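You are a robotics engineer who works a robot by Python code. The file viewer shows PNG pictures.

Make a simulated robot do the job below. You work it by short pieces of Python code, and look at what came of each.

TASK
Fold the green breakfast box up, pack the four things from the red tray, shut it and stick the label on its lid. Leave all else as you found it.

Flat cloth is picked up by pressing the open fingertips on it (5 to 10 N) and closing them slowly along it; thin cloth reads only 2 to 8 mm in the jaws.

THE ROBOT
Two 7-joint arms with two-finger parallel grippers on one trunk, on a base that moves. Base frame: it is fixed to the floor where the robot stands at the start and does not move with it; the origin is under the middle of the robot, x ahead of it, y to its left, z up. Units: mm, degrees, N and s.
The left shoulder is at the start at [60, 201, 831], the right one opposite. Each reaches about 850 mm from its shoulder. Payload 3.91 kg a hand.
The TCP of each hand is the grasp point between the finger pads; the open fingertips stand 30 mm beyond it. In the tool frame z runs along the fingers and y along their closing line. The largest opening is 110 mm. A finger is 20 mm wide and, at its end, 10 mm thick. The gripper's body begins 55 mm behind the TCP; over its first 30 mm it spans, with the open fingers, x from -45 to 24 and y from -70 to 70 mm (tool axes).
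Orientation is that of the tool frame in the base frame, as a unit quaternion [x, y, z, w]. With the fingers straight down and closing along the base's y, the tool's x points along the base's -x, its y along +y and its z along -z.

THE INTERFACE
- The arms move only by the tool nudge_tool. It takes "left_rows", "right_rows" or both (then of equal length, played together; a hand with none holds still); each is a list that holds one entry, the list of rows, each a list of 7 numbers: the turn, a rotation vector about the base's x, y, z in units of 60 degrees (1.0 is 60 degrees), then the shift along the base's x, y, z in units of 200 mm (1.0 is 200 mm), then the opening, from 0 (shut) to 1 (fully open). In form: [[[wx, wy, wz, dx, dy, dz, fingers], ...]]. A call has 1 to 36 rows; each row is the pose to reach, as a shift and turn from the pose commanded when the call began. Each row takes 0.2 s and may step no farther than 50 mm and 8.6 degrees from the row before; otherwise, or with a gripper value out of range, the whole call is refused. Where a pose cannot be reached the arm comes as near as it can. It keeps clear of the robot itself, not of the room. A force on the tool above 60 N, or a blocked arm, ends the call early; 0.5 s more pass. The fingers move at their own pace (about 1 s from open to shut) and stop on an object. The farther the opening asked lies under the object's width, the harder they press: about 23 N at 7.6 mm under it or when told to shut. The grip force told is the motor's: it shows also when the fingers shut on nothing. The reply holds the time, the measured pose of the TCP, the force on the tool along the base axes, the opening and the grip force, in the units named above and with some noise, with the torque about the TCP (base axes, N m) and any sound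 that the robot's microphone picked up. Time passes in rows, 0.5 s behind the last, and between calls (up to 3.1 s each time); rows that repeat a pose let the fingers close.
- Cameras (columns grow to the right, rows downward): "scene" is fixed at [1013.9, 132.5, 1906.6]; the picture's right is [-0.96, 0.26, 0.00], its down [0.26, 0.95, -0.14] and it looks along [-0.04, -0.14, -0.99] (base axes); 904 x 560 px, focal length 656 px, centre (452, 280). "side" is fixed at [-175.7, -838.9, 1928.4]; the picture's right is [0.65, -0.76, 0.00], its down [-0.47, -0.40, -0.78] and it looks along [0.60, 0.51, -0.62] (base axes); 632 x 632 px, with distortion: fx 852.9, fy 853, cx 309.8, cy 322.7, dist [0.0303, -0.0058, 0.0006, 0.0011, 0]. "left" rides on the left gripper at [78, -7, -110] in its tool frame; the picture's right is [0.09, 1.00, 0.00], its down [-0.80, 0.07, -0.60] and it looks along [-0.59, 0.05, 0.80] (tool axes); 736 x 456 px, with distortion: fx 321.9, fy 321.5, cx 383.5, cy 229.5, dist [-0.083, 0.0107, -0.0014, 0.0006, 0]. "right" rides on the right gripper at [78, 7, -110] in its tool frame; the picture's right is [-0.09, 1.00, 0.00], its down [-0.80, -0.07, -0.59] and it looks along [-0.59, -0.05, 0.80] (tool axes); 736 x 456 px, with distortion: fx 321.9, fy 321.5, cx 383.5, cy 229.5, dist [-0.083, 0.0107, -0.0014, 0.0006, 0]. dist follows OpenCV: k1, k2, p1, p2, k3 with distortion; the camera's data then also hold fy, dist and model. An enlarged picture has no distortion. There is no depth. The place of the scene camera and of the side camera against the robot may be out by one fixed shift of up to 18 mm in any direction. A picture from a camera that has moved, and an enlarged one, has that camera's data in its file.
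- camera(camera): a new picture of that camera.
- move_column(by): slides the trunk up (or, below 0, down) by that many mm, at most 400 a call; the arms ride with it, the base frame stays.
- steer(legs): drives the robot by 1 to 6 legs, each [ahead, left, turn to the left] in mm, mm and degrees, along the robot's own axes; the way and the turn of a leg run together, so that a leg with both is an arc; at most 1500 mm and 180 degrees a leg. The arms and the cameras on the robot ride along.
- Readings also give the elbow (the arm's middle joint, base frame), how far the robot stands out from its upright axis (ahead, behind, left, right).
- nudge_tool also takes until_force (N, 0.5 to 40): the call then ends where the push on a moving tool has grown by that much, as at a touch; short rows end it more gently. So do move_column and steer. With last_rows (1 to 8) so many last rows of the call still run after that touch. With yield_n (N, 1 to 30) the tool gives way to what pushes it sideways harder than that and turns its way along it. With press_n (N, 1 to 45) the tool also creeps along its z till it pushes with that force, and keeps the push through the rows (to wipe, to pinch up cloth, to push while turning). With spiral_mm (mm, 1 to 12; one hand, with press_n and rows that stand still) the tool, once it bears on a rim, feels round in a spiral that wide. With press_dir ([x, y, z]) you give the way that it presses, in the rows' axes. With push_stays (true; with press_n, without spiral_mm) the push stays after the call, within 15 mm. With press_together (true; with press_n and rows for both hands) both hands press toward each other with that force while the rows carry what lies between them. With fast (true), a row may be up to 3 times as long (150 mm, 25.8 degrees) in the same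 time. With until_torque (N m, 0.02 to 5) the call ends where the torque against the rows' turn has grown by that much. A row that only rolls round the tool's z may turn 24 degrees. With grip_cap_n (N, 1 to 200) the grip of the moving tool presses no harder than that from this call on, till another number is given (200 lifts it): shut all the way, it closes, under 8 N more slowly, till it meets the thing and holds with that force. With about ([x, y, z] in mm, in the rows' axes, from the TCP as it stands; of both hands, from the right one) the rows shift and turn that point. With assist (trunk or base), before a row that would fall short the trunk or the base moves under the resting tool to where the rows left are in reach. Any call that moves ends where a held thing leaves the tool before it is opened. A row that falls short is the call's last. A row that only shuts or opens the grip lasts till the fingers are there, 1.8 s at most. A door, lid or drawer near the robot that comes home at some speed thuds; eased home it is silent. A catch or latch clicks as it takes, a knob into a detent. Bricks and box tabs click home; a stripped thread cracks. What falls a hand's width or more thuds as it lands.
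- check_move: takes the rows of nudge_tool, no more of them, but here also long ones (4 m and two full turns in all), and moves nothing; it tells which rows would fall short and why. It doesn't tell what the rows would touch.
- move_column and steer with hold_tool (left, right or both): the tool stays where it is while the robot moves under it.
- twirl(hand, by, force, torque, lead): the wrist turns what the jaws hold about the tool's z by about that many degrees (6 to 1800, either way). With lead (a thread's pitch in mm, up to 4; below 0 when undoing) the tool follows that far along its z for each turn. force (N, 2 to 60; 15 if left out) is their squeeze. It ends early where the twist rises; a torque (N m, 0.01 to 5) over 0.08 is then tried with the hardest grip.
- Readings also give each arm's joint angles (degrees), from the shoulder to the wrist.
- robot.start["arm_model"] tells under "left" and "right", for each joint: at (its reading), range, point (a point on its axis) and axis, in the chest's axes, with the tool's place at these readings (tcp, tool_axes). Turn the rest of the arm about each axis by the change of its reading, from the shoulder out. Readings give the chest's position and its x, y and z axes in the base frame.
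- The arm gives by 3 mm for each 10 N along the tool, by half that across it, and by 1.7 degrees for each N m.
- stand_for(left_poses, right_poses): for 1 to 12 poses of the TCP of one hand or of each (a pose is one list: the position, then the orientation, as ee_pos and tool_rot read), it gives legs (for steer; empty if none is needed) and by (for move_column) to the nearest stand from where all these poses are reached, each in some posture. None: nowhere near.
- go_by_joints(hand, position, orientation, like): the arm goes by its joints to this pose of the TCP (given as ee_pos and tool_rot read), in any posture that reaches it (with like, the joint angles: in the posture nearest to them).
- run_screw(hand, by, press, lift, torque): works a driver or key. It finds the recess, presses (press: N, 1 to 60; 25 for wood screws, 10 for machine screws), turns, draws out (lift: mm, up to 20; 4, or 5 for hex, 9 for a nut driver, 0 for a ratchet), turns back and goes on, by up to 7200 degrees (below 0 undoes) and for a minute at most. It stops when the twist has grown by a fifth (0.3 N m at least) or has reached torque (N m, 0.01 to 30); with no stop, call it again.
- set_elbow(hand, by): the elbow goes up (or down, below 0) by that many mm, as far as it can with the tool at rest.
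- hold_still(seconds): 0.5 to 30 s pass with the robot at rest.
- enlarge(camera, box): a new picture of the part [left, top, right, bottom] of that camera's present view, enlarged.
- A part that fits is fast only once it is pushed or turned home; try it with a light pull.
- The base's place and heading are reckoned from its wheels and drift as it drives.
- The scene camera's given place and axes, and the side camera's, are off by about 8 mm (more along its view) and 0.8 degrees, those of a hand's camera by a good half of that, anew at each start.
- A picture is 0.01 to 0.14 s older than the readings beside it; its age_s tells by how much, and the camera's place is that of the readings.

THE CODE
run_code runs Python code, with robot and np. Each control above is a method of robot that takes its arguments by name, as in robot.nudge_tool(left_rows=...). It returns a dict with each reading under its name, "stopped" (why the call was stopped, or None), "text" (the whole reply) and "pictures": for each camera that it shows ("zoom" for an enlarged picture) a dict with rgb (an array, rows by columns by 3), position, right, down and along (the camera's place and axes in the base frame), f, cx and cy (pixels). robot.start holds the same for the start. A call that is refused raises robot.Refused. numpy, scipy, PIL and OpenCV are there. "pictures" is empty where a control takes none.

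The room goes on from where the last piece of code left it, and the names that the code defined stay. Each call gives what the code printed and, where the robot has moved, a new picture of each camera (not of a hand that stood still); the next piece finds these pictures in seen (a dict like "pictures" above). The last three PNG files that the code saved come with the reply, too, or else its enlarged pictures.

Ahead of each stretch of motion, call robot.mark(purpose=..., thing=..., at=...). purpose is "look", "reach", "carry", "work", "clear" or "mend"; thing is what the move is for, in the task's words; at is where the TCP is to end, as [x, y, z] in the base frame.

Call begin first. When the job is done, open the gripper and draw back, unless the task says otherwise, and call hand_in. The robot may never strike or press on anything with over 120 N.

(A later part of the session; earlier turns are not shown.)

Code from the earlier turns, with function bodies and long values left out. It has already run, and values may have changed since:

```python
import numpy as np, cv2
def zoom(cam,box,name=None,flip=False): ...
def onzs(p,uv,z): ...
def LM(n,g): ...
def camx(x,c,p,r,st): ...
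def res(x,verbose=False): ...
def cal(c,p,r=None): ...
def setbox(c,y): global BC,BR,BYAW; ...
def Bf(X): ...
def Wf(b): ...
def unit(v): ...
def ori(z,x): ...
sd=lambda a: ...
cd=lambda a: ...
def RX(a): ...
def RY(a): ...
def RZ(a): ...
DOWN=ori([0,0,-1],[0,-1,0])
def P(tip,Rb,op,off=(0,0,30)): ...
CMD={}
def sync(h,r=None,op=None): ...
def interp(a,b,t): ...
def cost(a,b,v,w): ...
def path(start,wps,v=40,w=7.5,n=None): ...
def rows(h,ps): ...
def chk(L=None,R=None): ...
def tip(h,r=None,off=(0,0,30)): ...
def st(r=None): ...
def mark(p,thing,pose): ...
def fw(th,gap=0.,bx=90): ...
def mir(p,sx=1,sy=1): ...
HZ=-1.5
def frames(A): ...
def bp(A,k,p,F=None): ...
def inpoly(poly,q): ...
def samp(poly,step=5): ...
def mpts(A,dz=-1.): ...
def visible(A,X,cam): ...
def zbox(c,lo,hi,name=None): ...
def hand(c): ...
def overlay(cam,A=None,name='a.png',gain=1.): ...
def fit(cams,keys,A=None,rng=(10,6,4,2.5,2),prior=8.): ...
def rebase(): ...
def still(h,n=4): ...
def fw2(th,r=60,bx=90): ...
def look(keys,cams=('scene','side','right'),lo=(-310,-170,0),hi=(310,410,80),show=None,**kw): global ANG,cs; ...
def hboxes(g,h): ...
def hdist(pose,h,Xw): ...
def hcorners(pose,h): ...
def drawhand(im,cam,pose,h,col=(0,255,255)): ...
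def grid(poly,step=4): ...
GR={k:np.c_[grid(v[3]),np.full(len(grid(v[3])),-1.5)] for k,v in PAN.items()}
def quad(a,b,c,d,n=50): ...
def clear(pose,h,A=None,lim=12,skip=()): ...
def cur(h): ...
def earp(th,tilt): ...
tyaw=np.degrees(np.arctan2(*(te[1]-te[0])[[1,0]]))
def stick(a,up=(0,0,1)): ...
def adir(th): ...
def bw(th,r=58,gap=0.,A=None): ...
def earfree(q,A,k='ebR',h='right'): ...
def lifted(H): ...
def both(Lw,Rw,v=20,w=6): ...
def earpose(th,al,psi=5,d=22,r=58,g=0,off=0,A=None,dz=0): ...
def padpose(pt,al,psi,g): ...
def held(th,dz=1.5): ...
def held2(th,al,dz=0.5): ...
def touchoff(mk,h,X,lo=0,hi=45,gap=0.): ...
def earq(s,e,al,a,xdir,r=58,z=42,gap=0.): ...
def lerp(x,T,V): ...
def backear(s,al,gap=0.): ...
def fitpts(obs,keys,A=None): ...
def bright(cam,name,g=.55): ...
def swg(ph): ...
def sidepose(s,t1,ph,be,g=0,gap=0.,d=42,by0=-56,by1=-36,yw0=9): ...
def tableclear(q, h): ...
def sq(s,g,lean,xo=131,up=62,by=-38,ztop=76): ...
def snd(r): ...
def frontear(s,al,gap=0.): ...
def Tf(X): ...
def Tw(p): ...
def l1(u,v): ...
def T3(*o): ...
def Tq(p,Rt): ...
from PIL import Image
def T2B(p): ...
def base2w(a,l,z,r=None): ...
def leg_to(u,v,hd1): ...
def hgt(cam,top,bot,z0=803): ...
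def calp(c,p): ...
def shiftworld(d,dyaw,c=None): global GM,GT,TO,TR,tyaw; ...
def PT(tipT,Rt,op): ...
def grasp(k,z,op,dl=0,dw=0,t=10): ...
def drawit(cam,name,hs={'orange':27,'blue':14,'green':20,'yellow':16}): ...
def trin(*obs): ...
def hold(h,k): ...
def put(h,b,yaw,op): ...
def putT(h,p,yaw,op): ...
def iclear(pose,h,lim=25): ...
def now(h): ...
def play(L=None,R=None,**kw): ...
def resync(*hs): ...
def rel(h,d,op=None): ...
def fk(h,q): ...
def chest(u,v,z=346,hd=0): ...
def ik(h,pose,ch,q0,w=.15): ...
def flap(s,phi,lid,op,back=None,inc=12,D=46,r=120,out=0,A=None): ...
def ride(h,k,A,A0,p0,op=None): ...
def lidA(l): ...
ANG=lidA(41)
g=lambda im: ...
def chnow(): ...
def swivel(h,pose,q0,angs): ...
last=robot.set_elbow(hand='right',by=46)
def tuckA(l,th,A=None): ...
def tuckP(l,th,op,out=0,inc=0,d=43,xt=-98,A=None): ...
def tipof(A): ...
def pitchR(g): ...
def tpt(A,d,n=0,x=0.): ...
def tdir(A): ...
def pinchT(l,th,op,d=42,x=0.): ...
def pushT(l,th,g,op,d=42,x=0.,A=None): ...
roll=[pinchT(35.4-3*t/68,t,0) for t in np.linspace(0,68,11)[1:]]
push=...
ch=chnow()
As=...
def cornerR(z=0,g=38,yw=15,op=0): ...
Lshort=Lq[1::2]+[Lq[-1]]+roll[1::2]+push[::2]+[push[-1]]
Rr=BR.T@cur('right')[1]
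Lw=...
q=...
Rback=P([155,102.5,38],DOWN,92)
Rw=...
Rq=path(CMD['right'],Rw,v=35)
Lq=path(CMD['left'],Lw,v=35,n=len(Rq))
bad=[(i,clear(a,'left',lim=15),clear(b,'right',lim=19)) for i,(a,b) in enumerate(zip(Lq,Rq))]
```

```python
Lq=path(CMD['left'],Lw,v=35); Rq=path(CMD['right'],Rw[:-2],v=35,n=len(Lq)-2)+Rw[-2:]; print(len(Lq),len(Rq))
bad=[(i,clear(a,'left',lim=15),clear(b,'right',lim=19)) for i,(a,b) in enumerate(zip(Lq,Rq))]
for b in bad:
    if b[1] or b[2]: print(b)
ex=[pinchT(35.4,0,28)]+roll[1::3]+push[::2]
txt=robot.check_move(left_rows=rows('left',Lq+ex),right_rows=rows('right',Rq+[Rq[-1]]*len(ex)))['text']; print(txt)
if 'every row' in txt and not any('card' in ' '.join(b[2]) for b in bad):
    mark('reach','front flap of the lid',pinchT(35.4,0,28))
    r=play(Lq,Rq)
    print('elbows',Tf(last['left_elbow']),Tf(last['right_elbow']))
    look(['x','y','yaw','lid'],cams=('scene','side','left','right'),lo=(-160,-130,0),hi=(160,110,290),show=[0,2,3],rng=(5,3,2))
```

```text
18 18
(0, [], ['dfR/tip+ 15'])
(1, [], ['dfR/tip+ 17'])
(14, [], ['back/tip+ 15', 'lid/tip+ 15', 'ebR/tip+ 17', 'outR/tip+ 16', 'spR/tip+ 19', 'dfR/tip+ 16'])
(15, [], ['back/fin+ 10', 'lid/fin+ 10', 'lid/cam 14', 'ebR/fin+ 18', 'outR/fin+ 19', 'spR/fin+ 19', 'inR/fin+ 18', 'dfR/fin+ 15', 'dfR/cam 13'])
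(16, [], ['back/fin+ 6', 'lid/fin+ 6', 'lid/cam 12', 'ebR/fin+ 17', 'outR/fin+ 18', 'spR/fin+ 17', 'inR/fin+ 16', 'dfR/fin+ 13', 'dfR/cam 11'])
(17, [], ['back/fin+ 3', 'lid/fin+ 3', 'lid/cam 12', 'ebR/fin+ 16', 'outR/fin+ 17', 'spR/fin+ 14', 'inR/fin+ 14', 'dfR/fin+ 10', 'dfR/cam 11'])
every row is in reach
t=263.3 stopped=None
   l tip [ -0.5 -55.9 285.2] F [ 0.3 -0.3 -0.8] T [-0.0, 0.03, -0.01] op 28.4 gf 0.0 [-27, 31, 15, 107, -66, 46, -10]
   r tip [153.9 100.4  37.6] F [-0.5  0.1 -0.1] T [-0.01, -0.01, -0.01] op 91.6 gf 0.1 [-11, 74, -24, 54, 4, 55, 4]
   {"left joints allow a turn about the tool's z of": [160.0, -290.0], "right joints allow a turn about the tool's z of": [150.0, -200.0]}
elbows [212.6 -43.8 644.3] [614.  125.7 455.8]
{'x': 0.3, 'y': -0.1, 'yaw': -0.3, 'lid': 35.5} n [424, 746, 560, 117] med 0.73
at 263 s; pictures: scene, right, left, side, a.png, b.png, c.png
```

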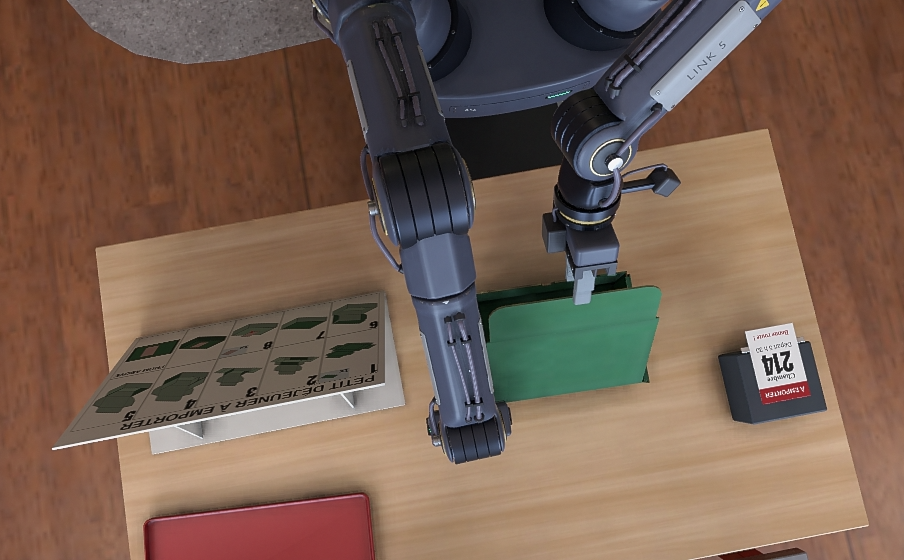

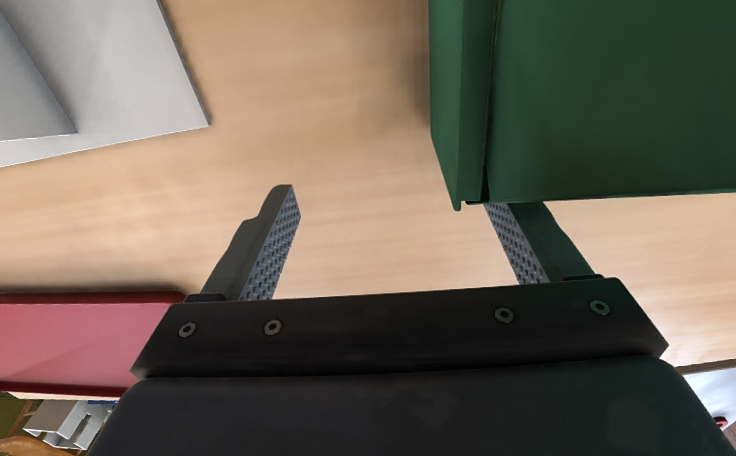

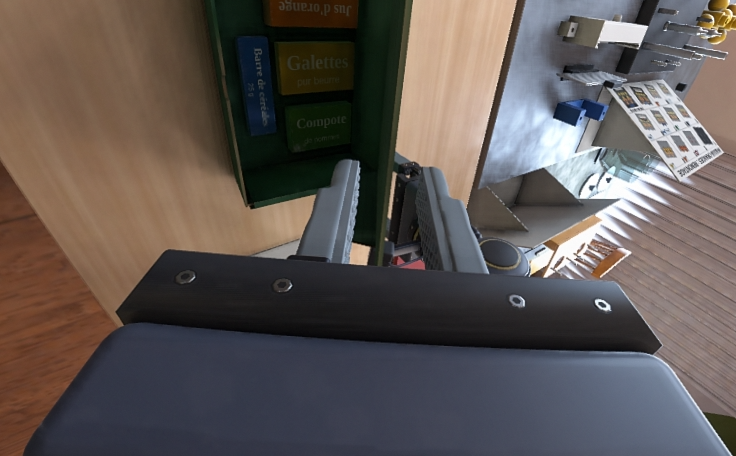

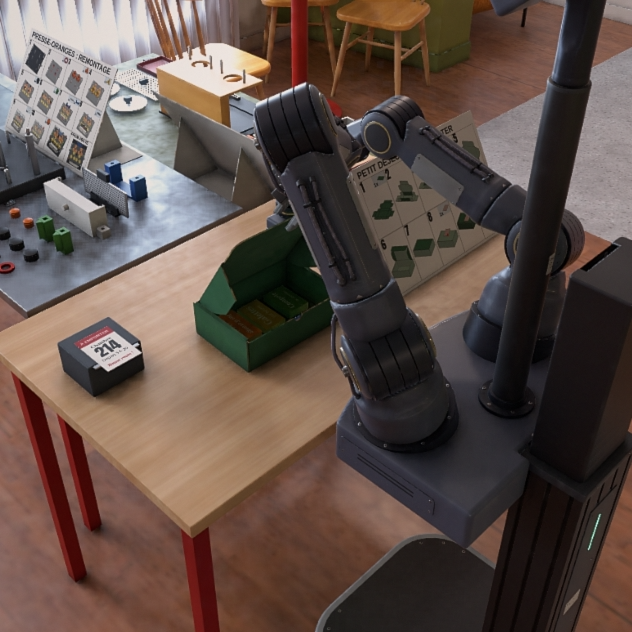

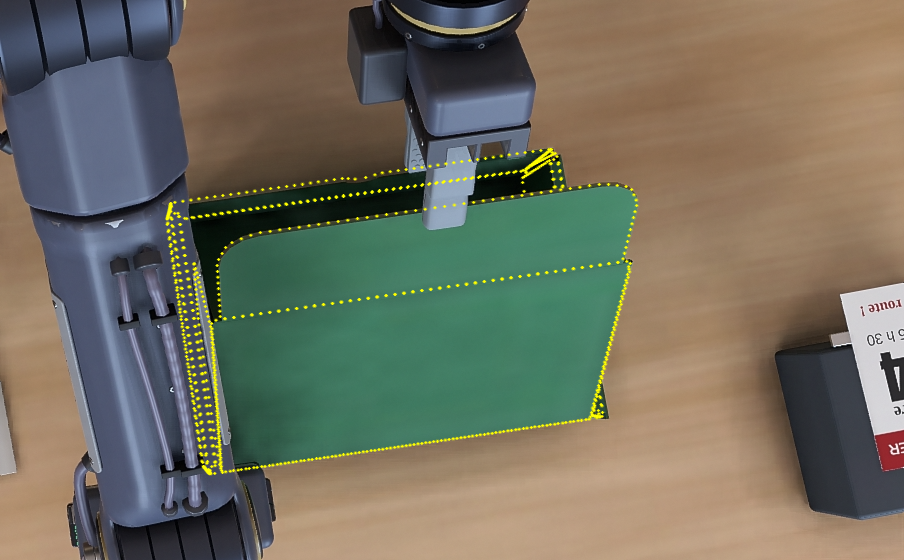

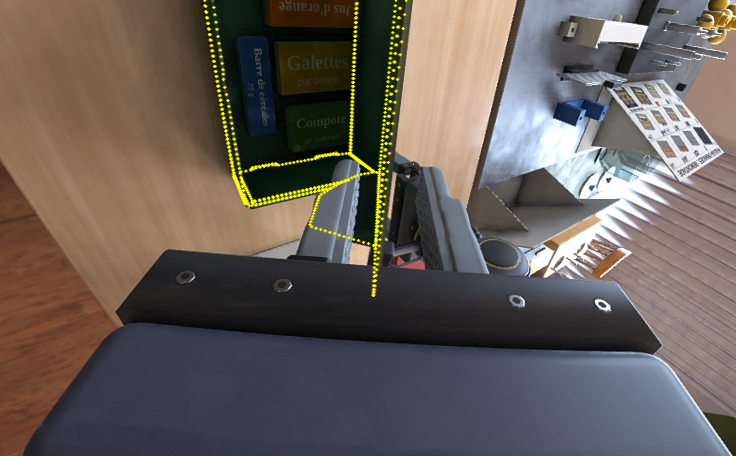

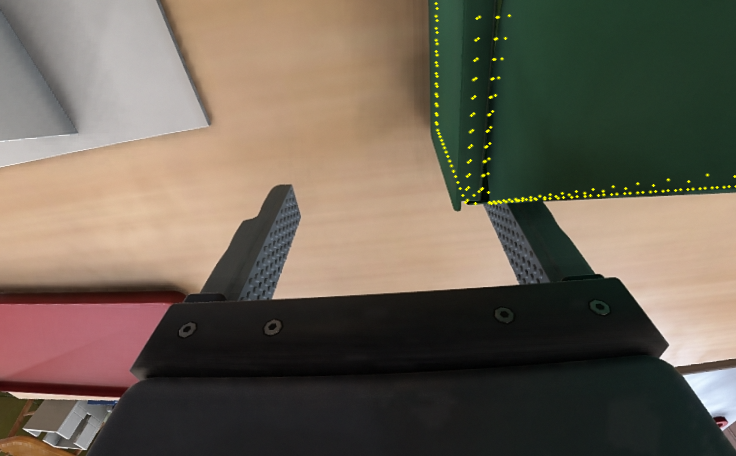

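```python
ANG.update(x=0.,y=0.,yaw=-0.1,lid=35.5)
r=play([pinchT(35.5,0,26,d=d) for d in(66,50,43,42)]+[pinchT(35.5,0,0)],quiet=True)
st()
mark('work','front flap of the lid',pinchT(35,65,0))
r=play([pinchT(35.5-.5*t/65,t,0) for t in(3,9,16,23,30,37,44,51,57,62,65)])
print('elbows',Tf(last['left_elbow']),Tf(last['right_elbow']))
ANG.update(lid=35.,tuck=63.)
look(['x','y','yaw','lid','tuck'],cams=('scene','side','left'),lo=(-160,-130,0),hi=(160,110,290),show=[0,1,2],rng=(5,3,2))
```

```text
{"left joints allow a turn about the tool's z of": [170.0, -290.0]}
t=265.2 stopped=None
   l tip [ -0.4 -30.7 246.3] F [ 0.8 -0.1  0.2] T [0.01, 0.0, 0.02] op 2.1 gf 23.5 [-26, 37, 12, 106, -73, 41, -5]
   r tip [154.4 100.8  37.3] F [ 0.3 -0.6  0. ] T [-0.03, 0.03, 0.02] op 91.6 gf 0.0 [-11, 74, -24, 54, 4, 55, 4]
t=268.6 stopped=None
   l tip [ -0.5 -45.7 205.7] F [ 1.4 -1.9  0.4] T [-0.27, 0.01, -0.24] op 2.2 gf 22.6 [-45, 79, -12, 119, -141, 104, 90]
   r tip [155.3 101.2  37.1] F [ 0.5 -0.4  0. ] T [0.01, -0.01, -0.02] op 91.7 gf 0.1 [-11, 74, -24, 54, 4, 55, 4]
   {"left joints allow a turn about the tool's z of": [120.0, -100.0]}
elbows [436.2  41.2 488.7] [616.6 127.1 453.6]
{'x': -1.1, 'y': 4.7, 'yaw': -0.2, 'lid': 37.2, 'tuck': 60.7} n [352, 685, 293] med 0.52
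at 269 s; pictures: scene, left, side, a.png, b.png, c.png
```

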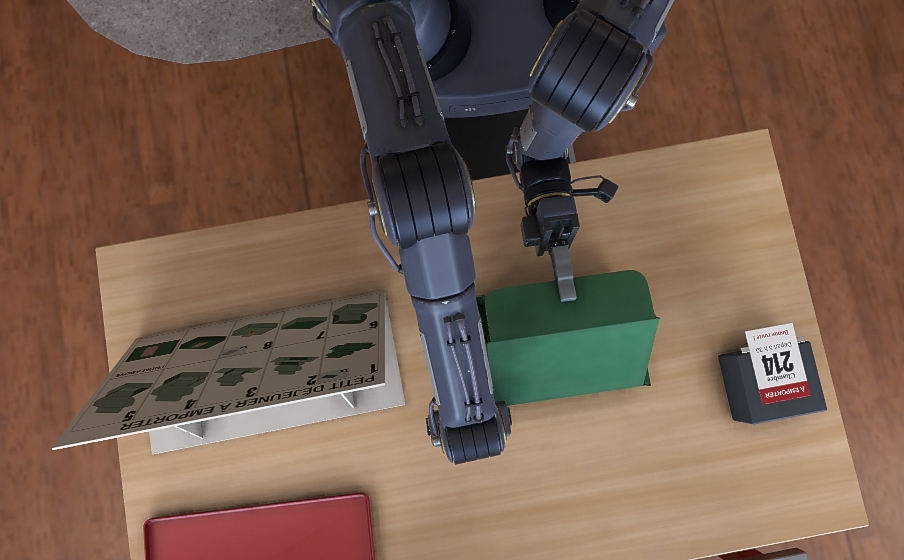

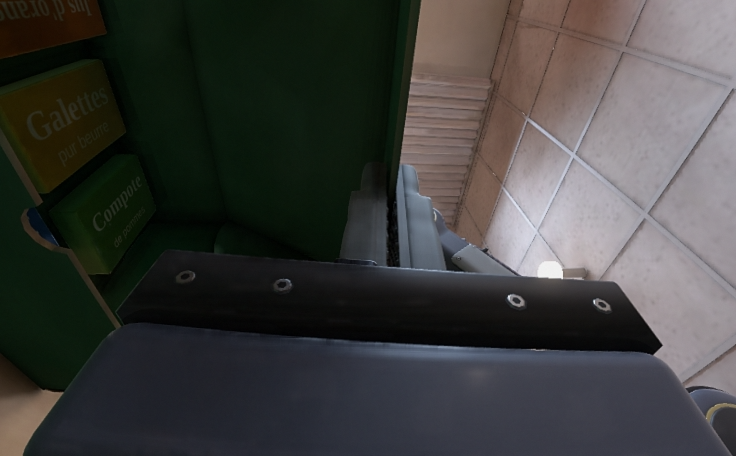

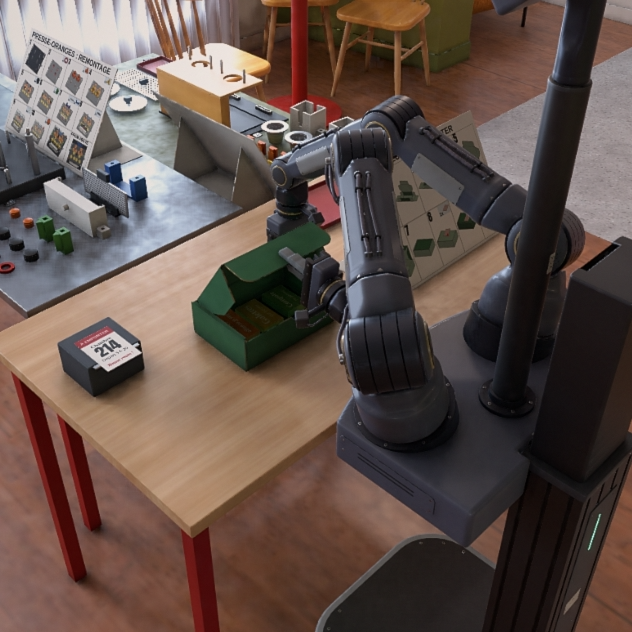

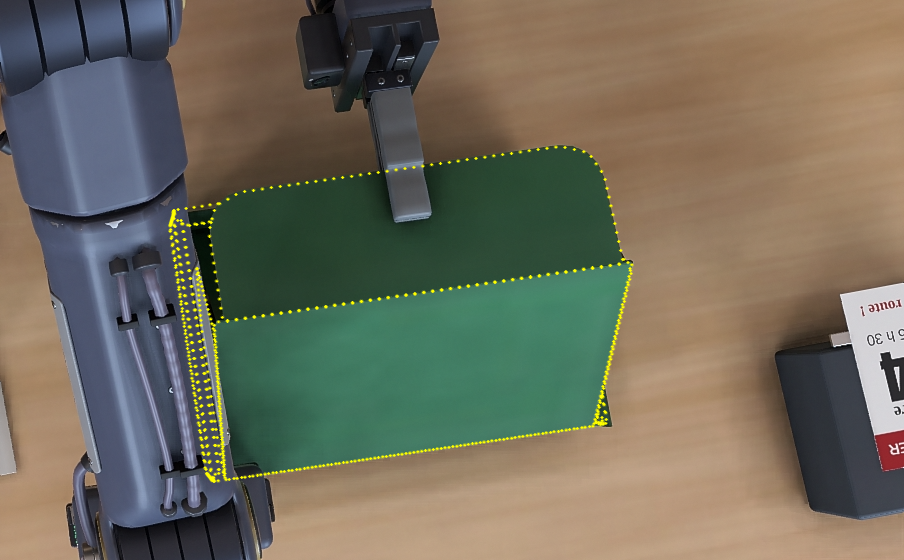

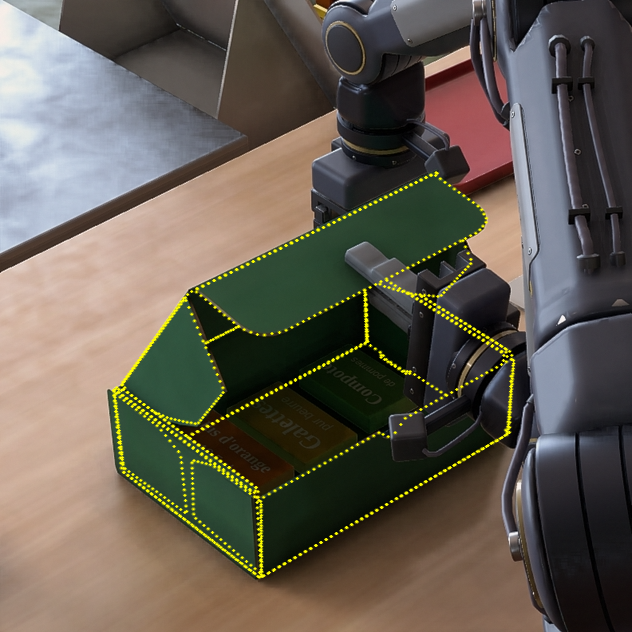

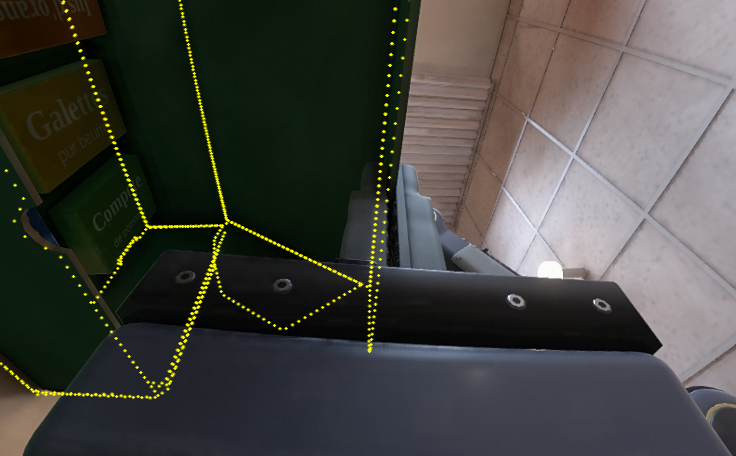

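```python
look(['x','y','yaw','back','lid','tuck','front'],cams=('scene','side','left','right'),lo=(-160,-130,0),hi=(160,110,290),show=[2,3],rng=(4,3,2))
p=zoom('right',[420,140,600,290]); Image.fromarray(g(p['rgb'])).save('/tmp/c.png')
t,Rm=now('left'); Rp,tp=frames(ANG)['tuck']; print('left tip in flap frame',Rp.T@(Bf(t+Rm@[0,0,30.])-tp)-[0,326.5,HZ], 'cmd-now',((CMD['left'][0]-t)@BR).round(1))
print(clear((*now('right'),92),'right',lim=10))
```

```text
{'x': -1.1, 'y': 4.9, 'yaw': -0.2, 'back': 88.7, 'lid': 36.9, 'tuck': 60.9, 'front': 88.4} n [358, 714, 298, 94] med 0.54
left tip in flap frame [-0.3 41.6 -3.2] cmd-now [ 1.7  0.6 -1.4]
['back/fin+ -3', 'lid/fin+ -3', 'dfR/fin+ 8']
at 269 s; pictures: a.png, b.png, c.png
```

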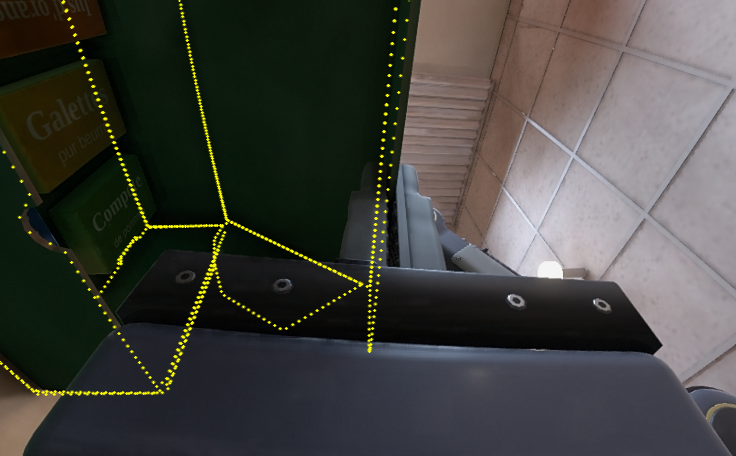

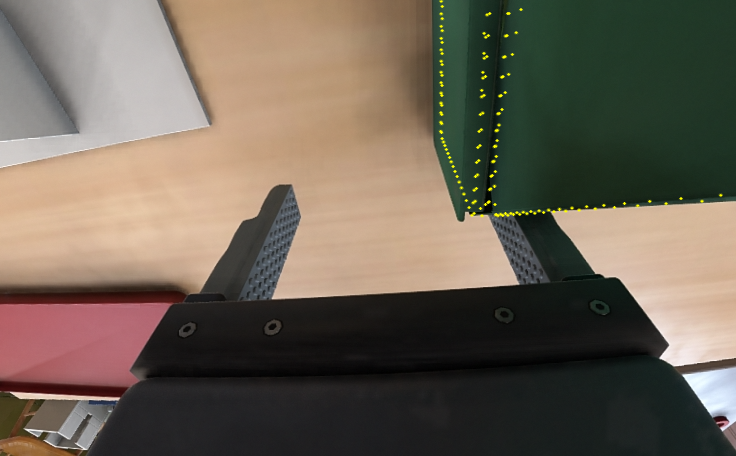

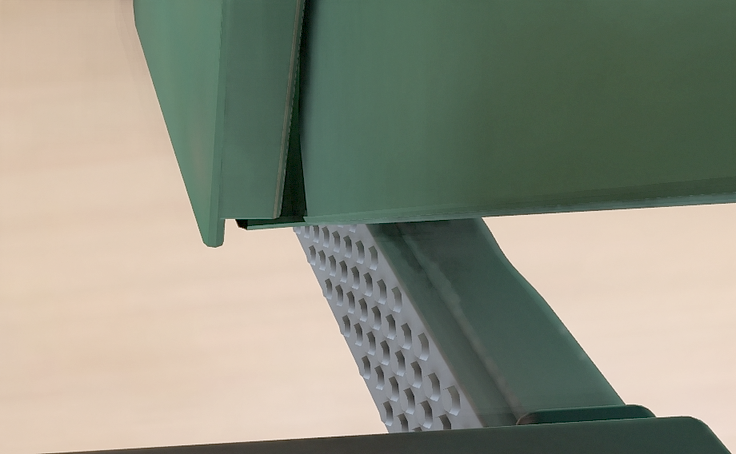

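```python
ANG.update(back=89.3,lid=36.2,tuck=60.5,front=88.); rebase()
def keyed(keys,n):
    keys=np.array(keys,float); s=np.linspace(0,len(keys)-1,n+1)[1:]
    return np.stack([np.interp(s,np.arange(len(keys)),keys[:,i]) for i in range(keys.shape[1])],1)
K=keyed([(45,52,-7,3),(48,52,-1,14),(52,56,10,30),(55,66,20,45),(56,80,28,55),(57,92,33,55),(58,103,35,55)],12)
Lp=[pinchT(39,58.5,0),pinchT(42,55.5,0),pinchT(45,52,0)]+[pushT(*k) for k in K]
print((Lp[0][0]-CMD['left'][0])@BR)
for p,A in zip(Lp,[tuckA(39,58.5),tuckA(42,55.5),tuckA(45,52)]+[tuckA(*k[:2]) for k in K]):
    print(Bf(p[0]+p[1]@[0,0,30.]).round(),tipof(A).round(),clear(p,'left',A,lim=14), round(hdist(p,'left',Wf(bp(A,'tuck',GR['tuck'],frames(A))))['tip-'].min()-1.5,1))
chk(Lp+[pushT(64,103,35,55),pushT(70,101,35,55),pushT(74,97,35,55)])
```

```text
[-1.3 -7.7 -5.9]
[  0. -59. 201.] [  0. -88. 197.] ['tuck/tip+ -2'] -1.5
[  0. -65. 195.] [  0. -95. 192.] ['tuck/fin+ -2'] -1.5
[ -0. -72. 190.] [   0. -101.  186.] ['tuck/fin- -2'] -1.5
[  0. -74. 183.] [   0. -104.  181.] ['tuck/tip+ 0'] 3.8
[ -0. -78. 176.] [   0. -107.  176.] ['tuck/tip+ 0'] 7.3
[ -0. -82. 165.] [   0. -109.  167.] ['tuck/tip+ 1'] 10.3
[  0. -87. 154.] [   0. -112.  158.] ['tuck/tip+ 1'] 13.6
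[ -0. -90. 142.] [   0. -111.  147.] ['tuck/tip+ 1'] 16.3
[  0. -93. 131.] [   0. -110.  136.] ['tuck/tip+ 1'] 19.8
[ -0. -94. 124.] [   0. -106.  127.] ['tuck/tip+ 1'] 21.8
[  0. -94. 117.] [   0. -101.  119.] ['tuck/tip+ 1'] 24.8
[  0. -92. 113.] [  0. -95. 113.] ['tuck/tip+ 0'] 24.1
[ -0. -90. 110.] [  0. -89. 107.] ['tuck/tip+ -0'] 24.1
[ -0. -88. 107.] [  0. -84. 102.] ['tuck/tip+ -0'] 25.4
[  0. -86. 105.] [  0. -78.  98.] ['tuck/tip+ -1'] 27.9
every row is in reach
at 269 s; pictures: scene, side
```

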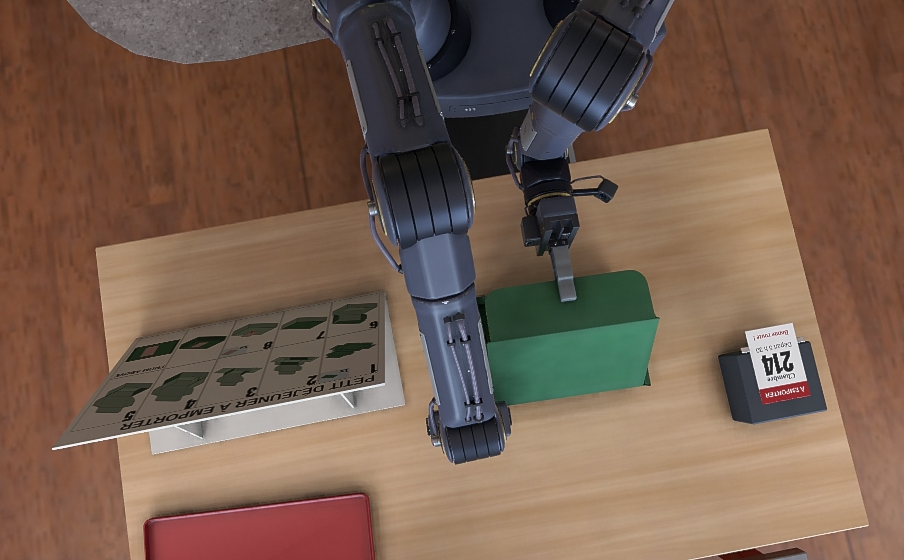

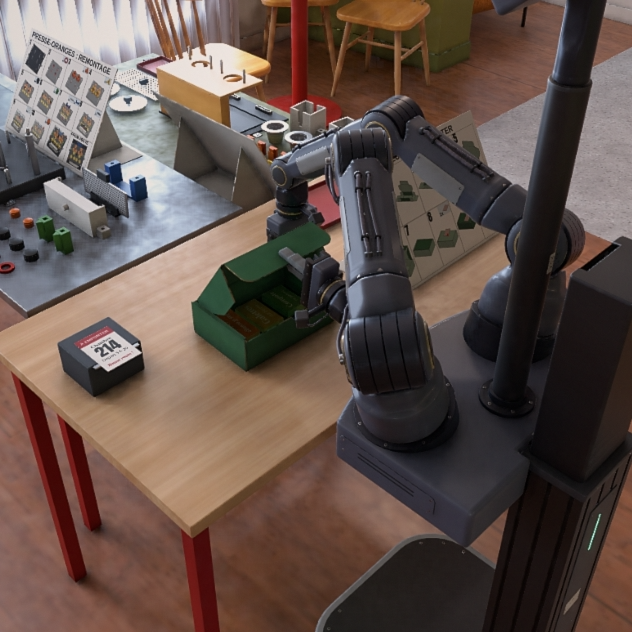

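```python
ops=[p[2] for p in Lp]; Lx=[(p[0],p[1],(ops+[ops[-1]])[i+1] if i>=2 else p[2]) for i,p in enumerate(Lp)]
Lx=Lx[:3]+[(Lx[2][0],Lx[2][1],10)]+[(p[0],p[1],max(p[2],12)) for p in Lx[3:13]]
print([round(p[2]) for p in Lx])
mark('work','front flap of the lid',Lp[-1])
r=play(Lx)
ANG.update(lid=57.,tuck=90.)
look(['x','y','yaw','lid','tuck'],cams=('scene','side','left'),lo=(-160,-130,0),hi=(160,110,220),show=[0,1,2],rng=(10,7,5,3,2))
```

```text
[0, 0, 8, 10, 14, 22, 30, 38, 45, 50, 55, 55, 55, 55]
t=272.0 stopped=None
   l tip [ -2.8 -92.2 110.6] F [-0.  -5.9  3.8] T [0.18, -0.02, 0.01] op 55.2 gf 0.1 [-44, 66, -8, 126, -138, 62, 82]
   r tip [157.7  97.6  37.4] F [0.2 4.5 0.8] T [-0.03, 0.02, -0.24] op 91.5 gf 0.1 [-11, 74, -24, 53, 4, 55, 4]
   {"left joints allow a turn about the tool's z of": [160.0, -150.0]}
{'x': -2.0, 'y': 5.9, 'yaw': -2.7, 'lid': 68.3, 'tuck': 44.9} n [405, 737, 129] med 0.66
at 272 s; pictures: scene, left, side, a.png, b.png, c.png
```

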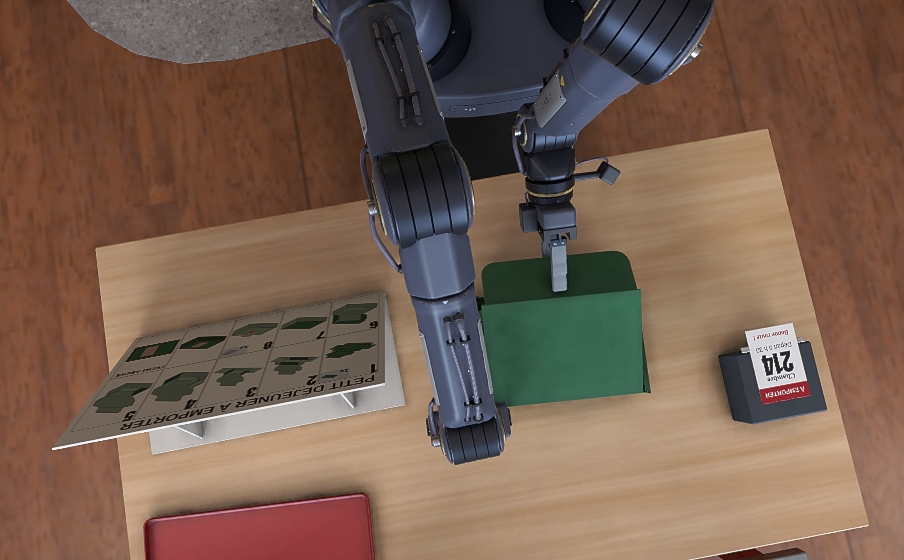

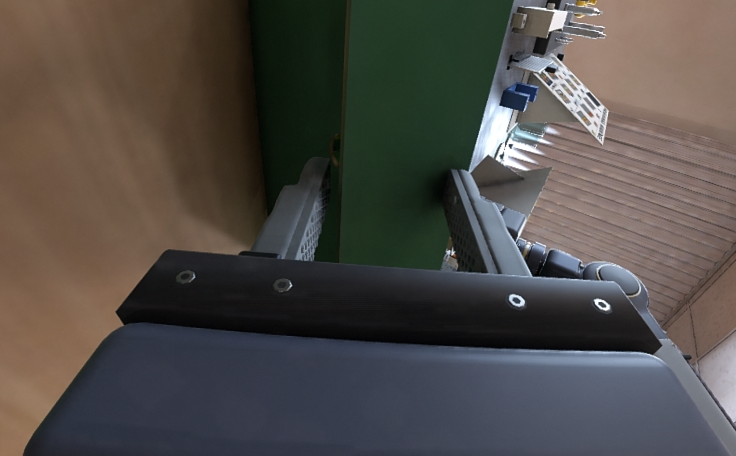

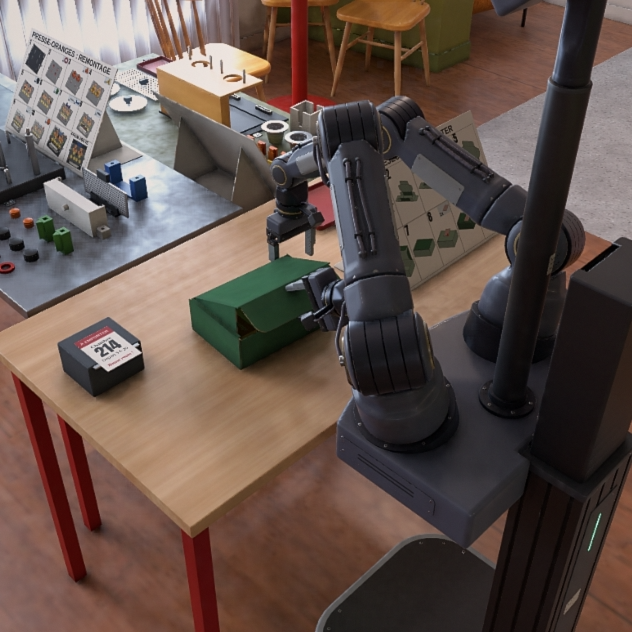

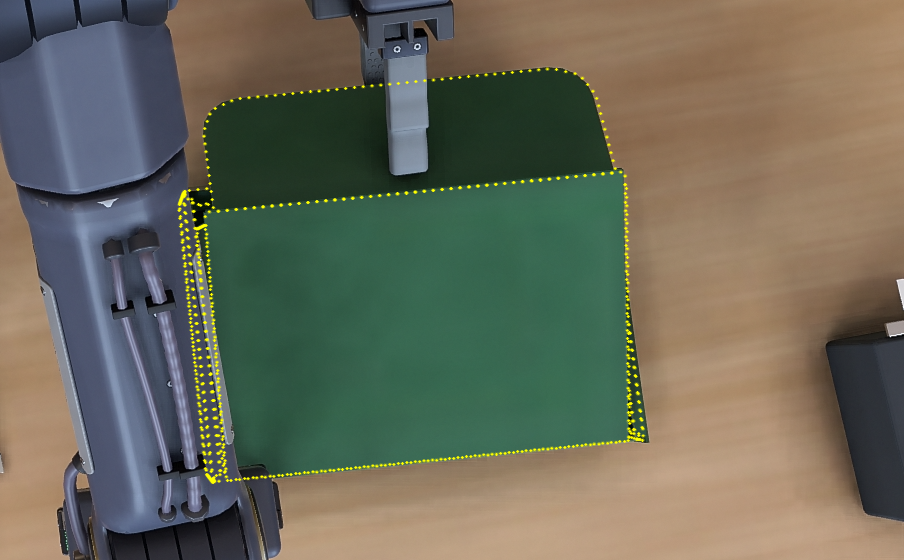

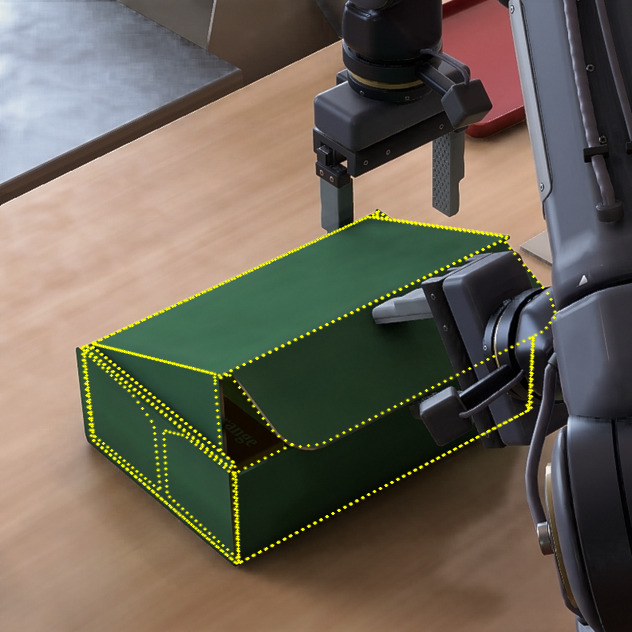

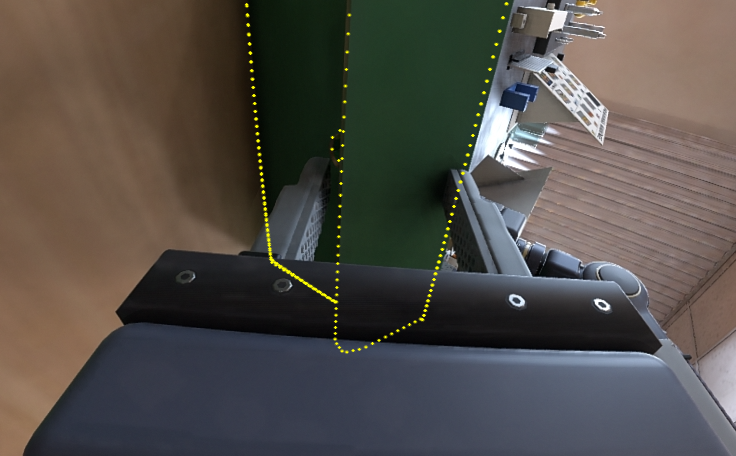

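```python
rebase(); print(ANG['lid'],ANG['tuck'],Tf(BC),BYAW-tyaw)
t,Rm=now('left'); up=Bf(t+Rm@[0,27.6,30.]); print('upper tip',up,'cmd-now',((CMD['left'][0]-t)@BR).round(1), 'right',tip('right'))
def upP(p,g_,op): return P(p,pitchR(g_),op,off=(0,op/2,30))
def endP(l,th,g_,gap=0,x=20,op=0,dn=0):
    """closed fingers' end face on the flap's free edge"""
    A=tuckA(l,th); Rb=pitchR(g_); e=tpt(A,71.5,0,x); return P(e-Rb[:,2]*(gap+1.5*abs(sd(tdir(A)-90+g_)))+Rb[:,1]*dn,Rb,op)
Lw=[upP([up[0],up[1]-3,up[2]+10],33,55),upP([up[0]+2,-68,180],33,55),upP([5,-60,225],33,55),upP([12,-105,245],33,50),upP([20,-128,243],32,20),P([20,-126,226],pitchR(32),0)]
Lq=path(CMD['left'],Lw,v=28)
print(len(Lq),[tipof(tuckA(l,th)).round() for l,th in[(41,26),(46,35)]])
for p in Lq: print(Bf(p[0]+p[1]@[0,0,30.]).round(),round(p[2]),clear(p,'left',tuckA(41,26),lim=10),clear(p,'left',tuckA(46,35),lim=10))
chk(Lq+[endP(45,t_,30) for t_ in(35,60,80,103)]+[pushT(l,th,35,0,x=20) for l,th in[(50,70),(58,103),(74,97)]])
```

```text
68.34978455932736 44.90458650973539 [443.6 301.2   2.6] -4.775488912317201
upper tip [  2.4 -82.9 137.4] cmd-now [ 3.5  1.8 -4. ] right [155.2  99.   37.4]
7 [array([  0., -87., 231.]), array([   0., -102.,  204.])]
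[  3. -96. 133.] 55 [] []
[  4. -84. 155.] 55 [] ['tuck/fin+ -8']
[  5. -79. 180.] 55 ['tuck/fin+ -6'] ['tuck/tip+ 4']
[  5. -78. 203.] 55 ['tuck/tip+ 4'] []
[   9. -101.  215.] 52 ['tuck/tip+ 5'] []
[  14. -123.  227.] 42 [] []
[  20. -126.  226.] 0 [] []
every row is in reach
at 272 s; pictures: scene, side
```

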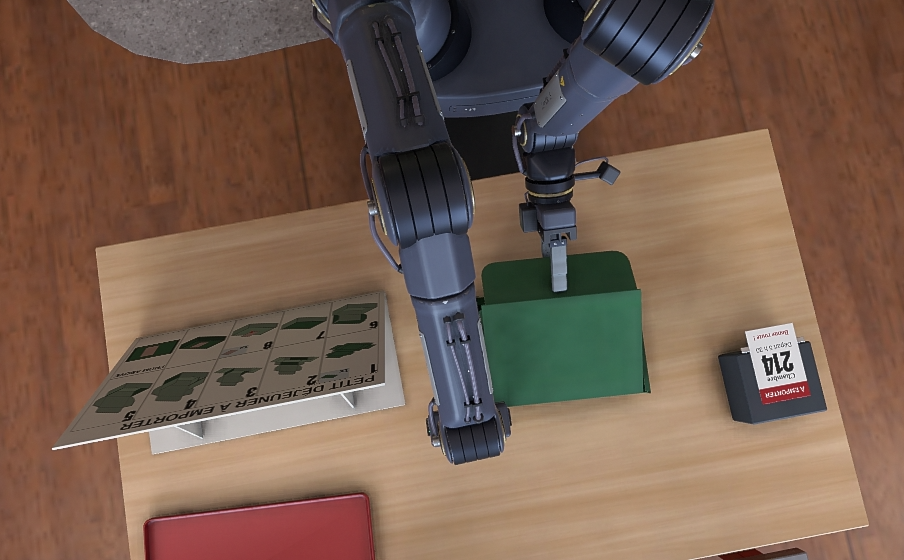

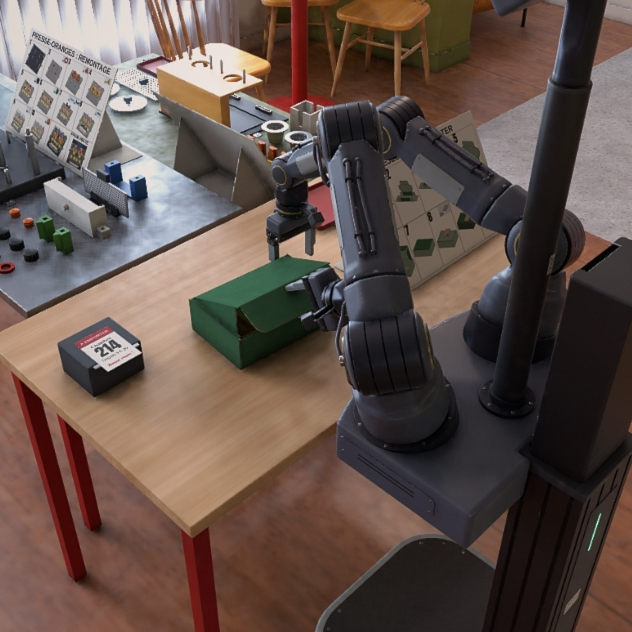

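```python
mark('mend','front flap of the lid',Lq[-1])
r=play(Lq+[Lq[-1]])
ANG.update(lid=44.,tuck=32.)
look(['x','y','yaw','lid','tuck'],cams=('scene','side','left'),lo=(-160,-130,0),hi=(160,110,260),show=[0,1,2],rng=(12,8,5,3,2))
```

```text
t=274.5 stopped=None
   l tip [  18.9 -123.1  226.2] F [-0.2  0.3  0.1] T [-0.02, -0.01, -0.01] op 0.0 gf 18.4 [-55, 42, -8, 133, -124, 51, 65]
   r tip [153.8  98.6  37.9] F [-0.5  0.3  0.3] T [0.01, 0.02, 0.02] op 91.8 gf 0.0 [-11, 74, -24, 53, 4, 55, 4]
   {"left joints allow a turn about the tool's z of": [150.0, -160.0]}
{'x': 0.3, 'y': -0.9, 'yaw': -0.1, 'lid': 48.2, 'tuck': 14.7} n [339, 751, 408] med 0.69
at 275 s; pictures: scene, left, side, a.png, b.png, c.png
```

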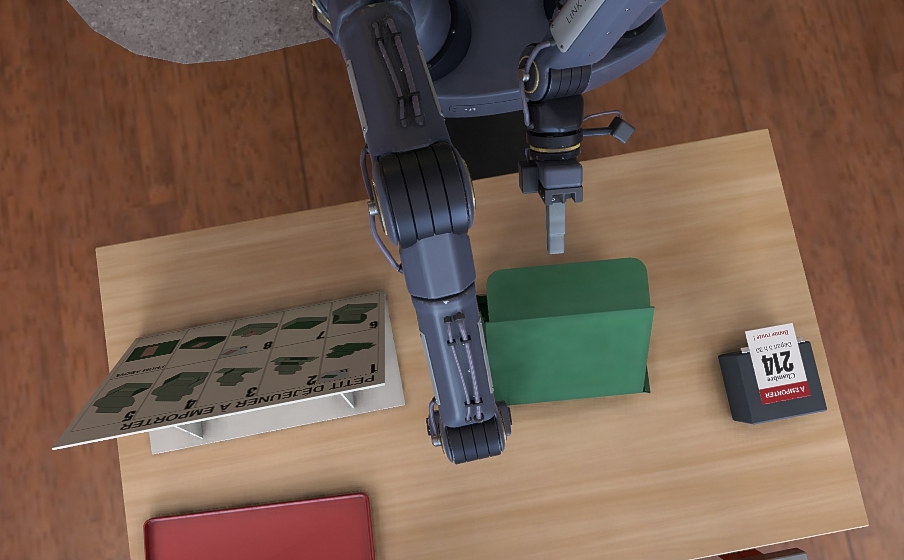

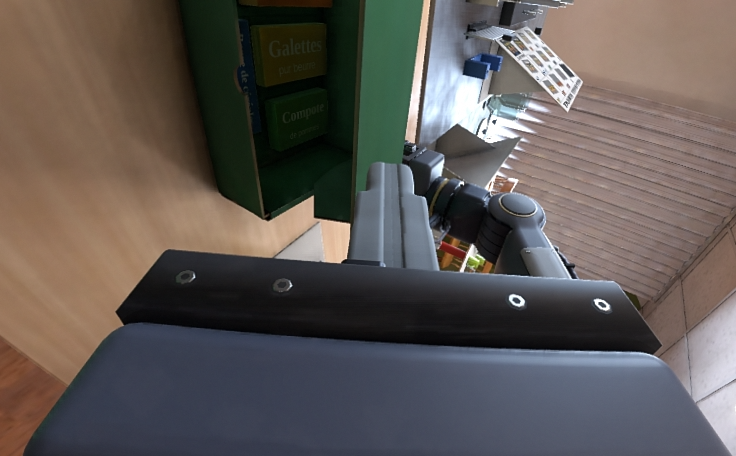

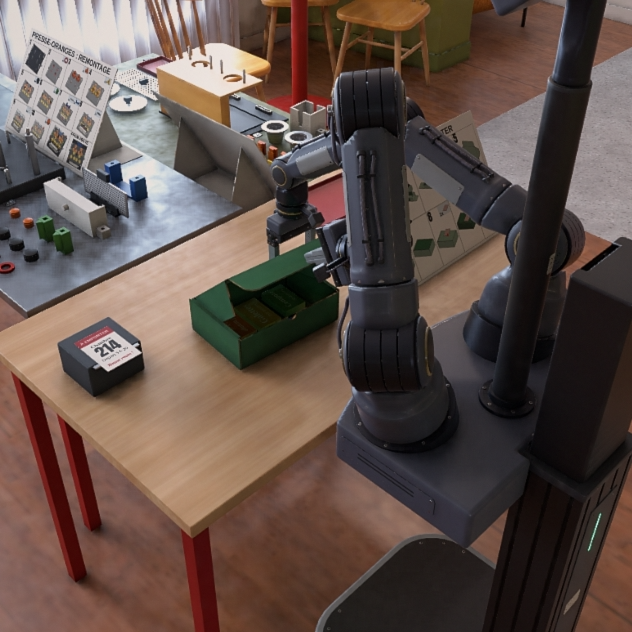

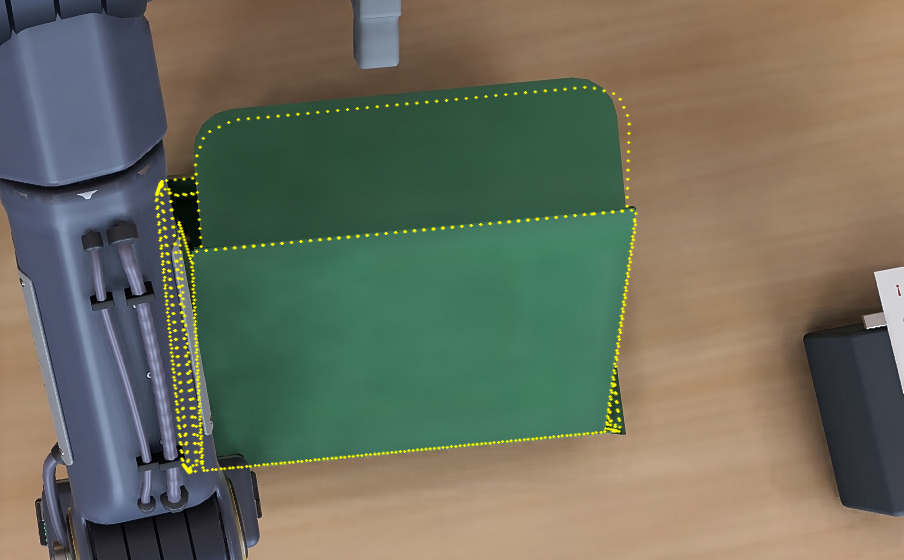

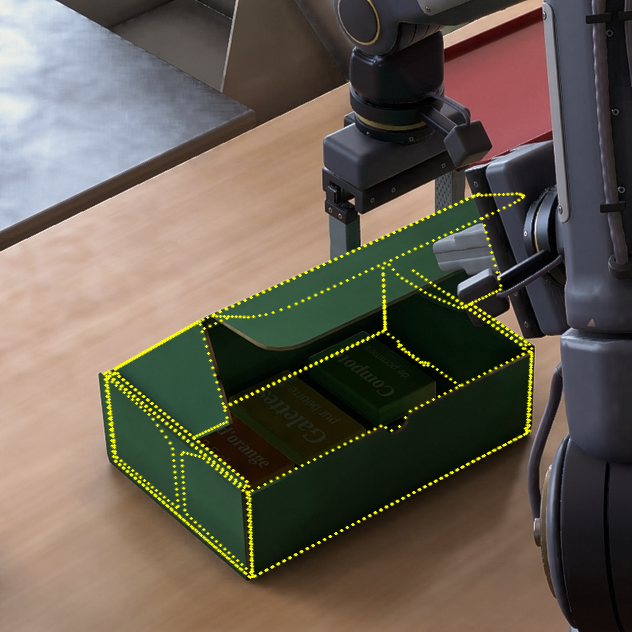

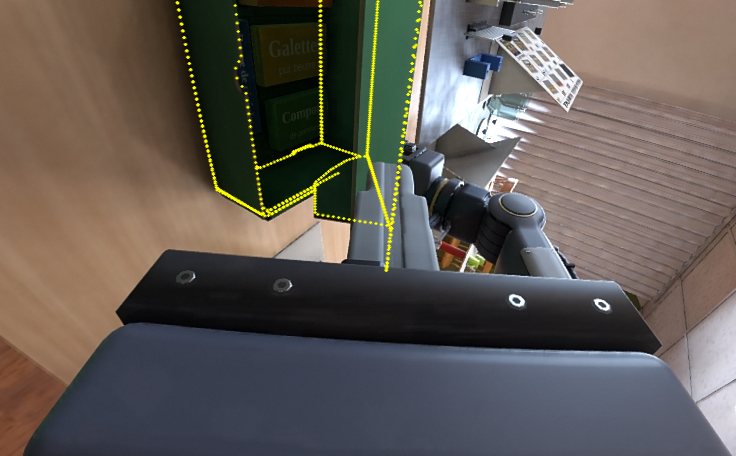

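```python
ANG.update(tuck=35.)
look(['x','y','yaw','lid','tuck'],cams=('scene','side','left'),lo=(-160,-130,0),hi=(160,110,260),show=[0,1,2],rng=(4,3,2))
print(tipof(ANG))
```

```text
{'x': 0.5, 'y': -1.2, 'yaw': -0.3, 'lid': 48.2, 'tuck': 38.4} n [383, 722, 384] med 0.63
[  -0.  -108.9  192.7]
at 275 s; pictures: a.png, b.png, c.png
```

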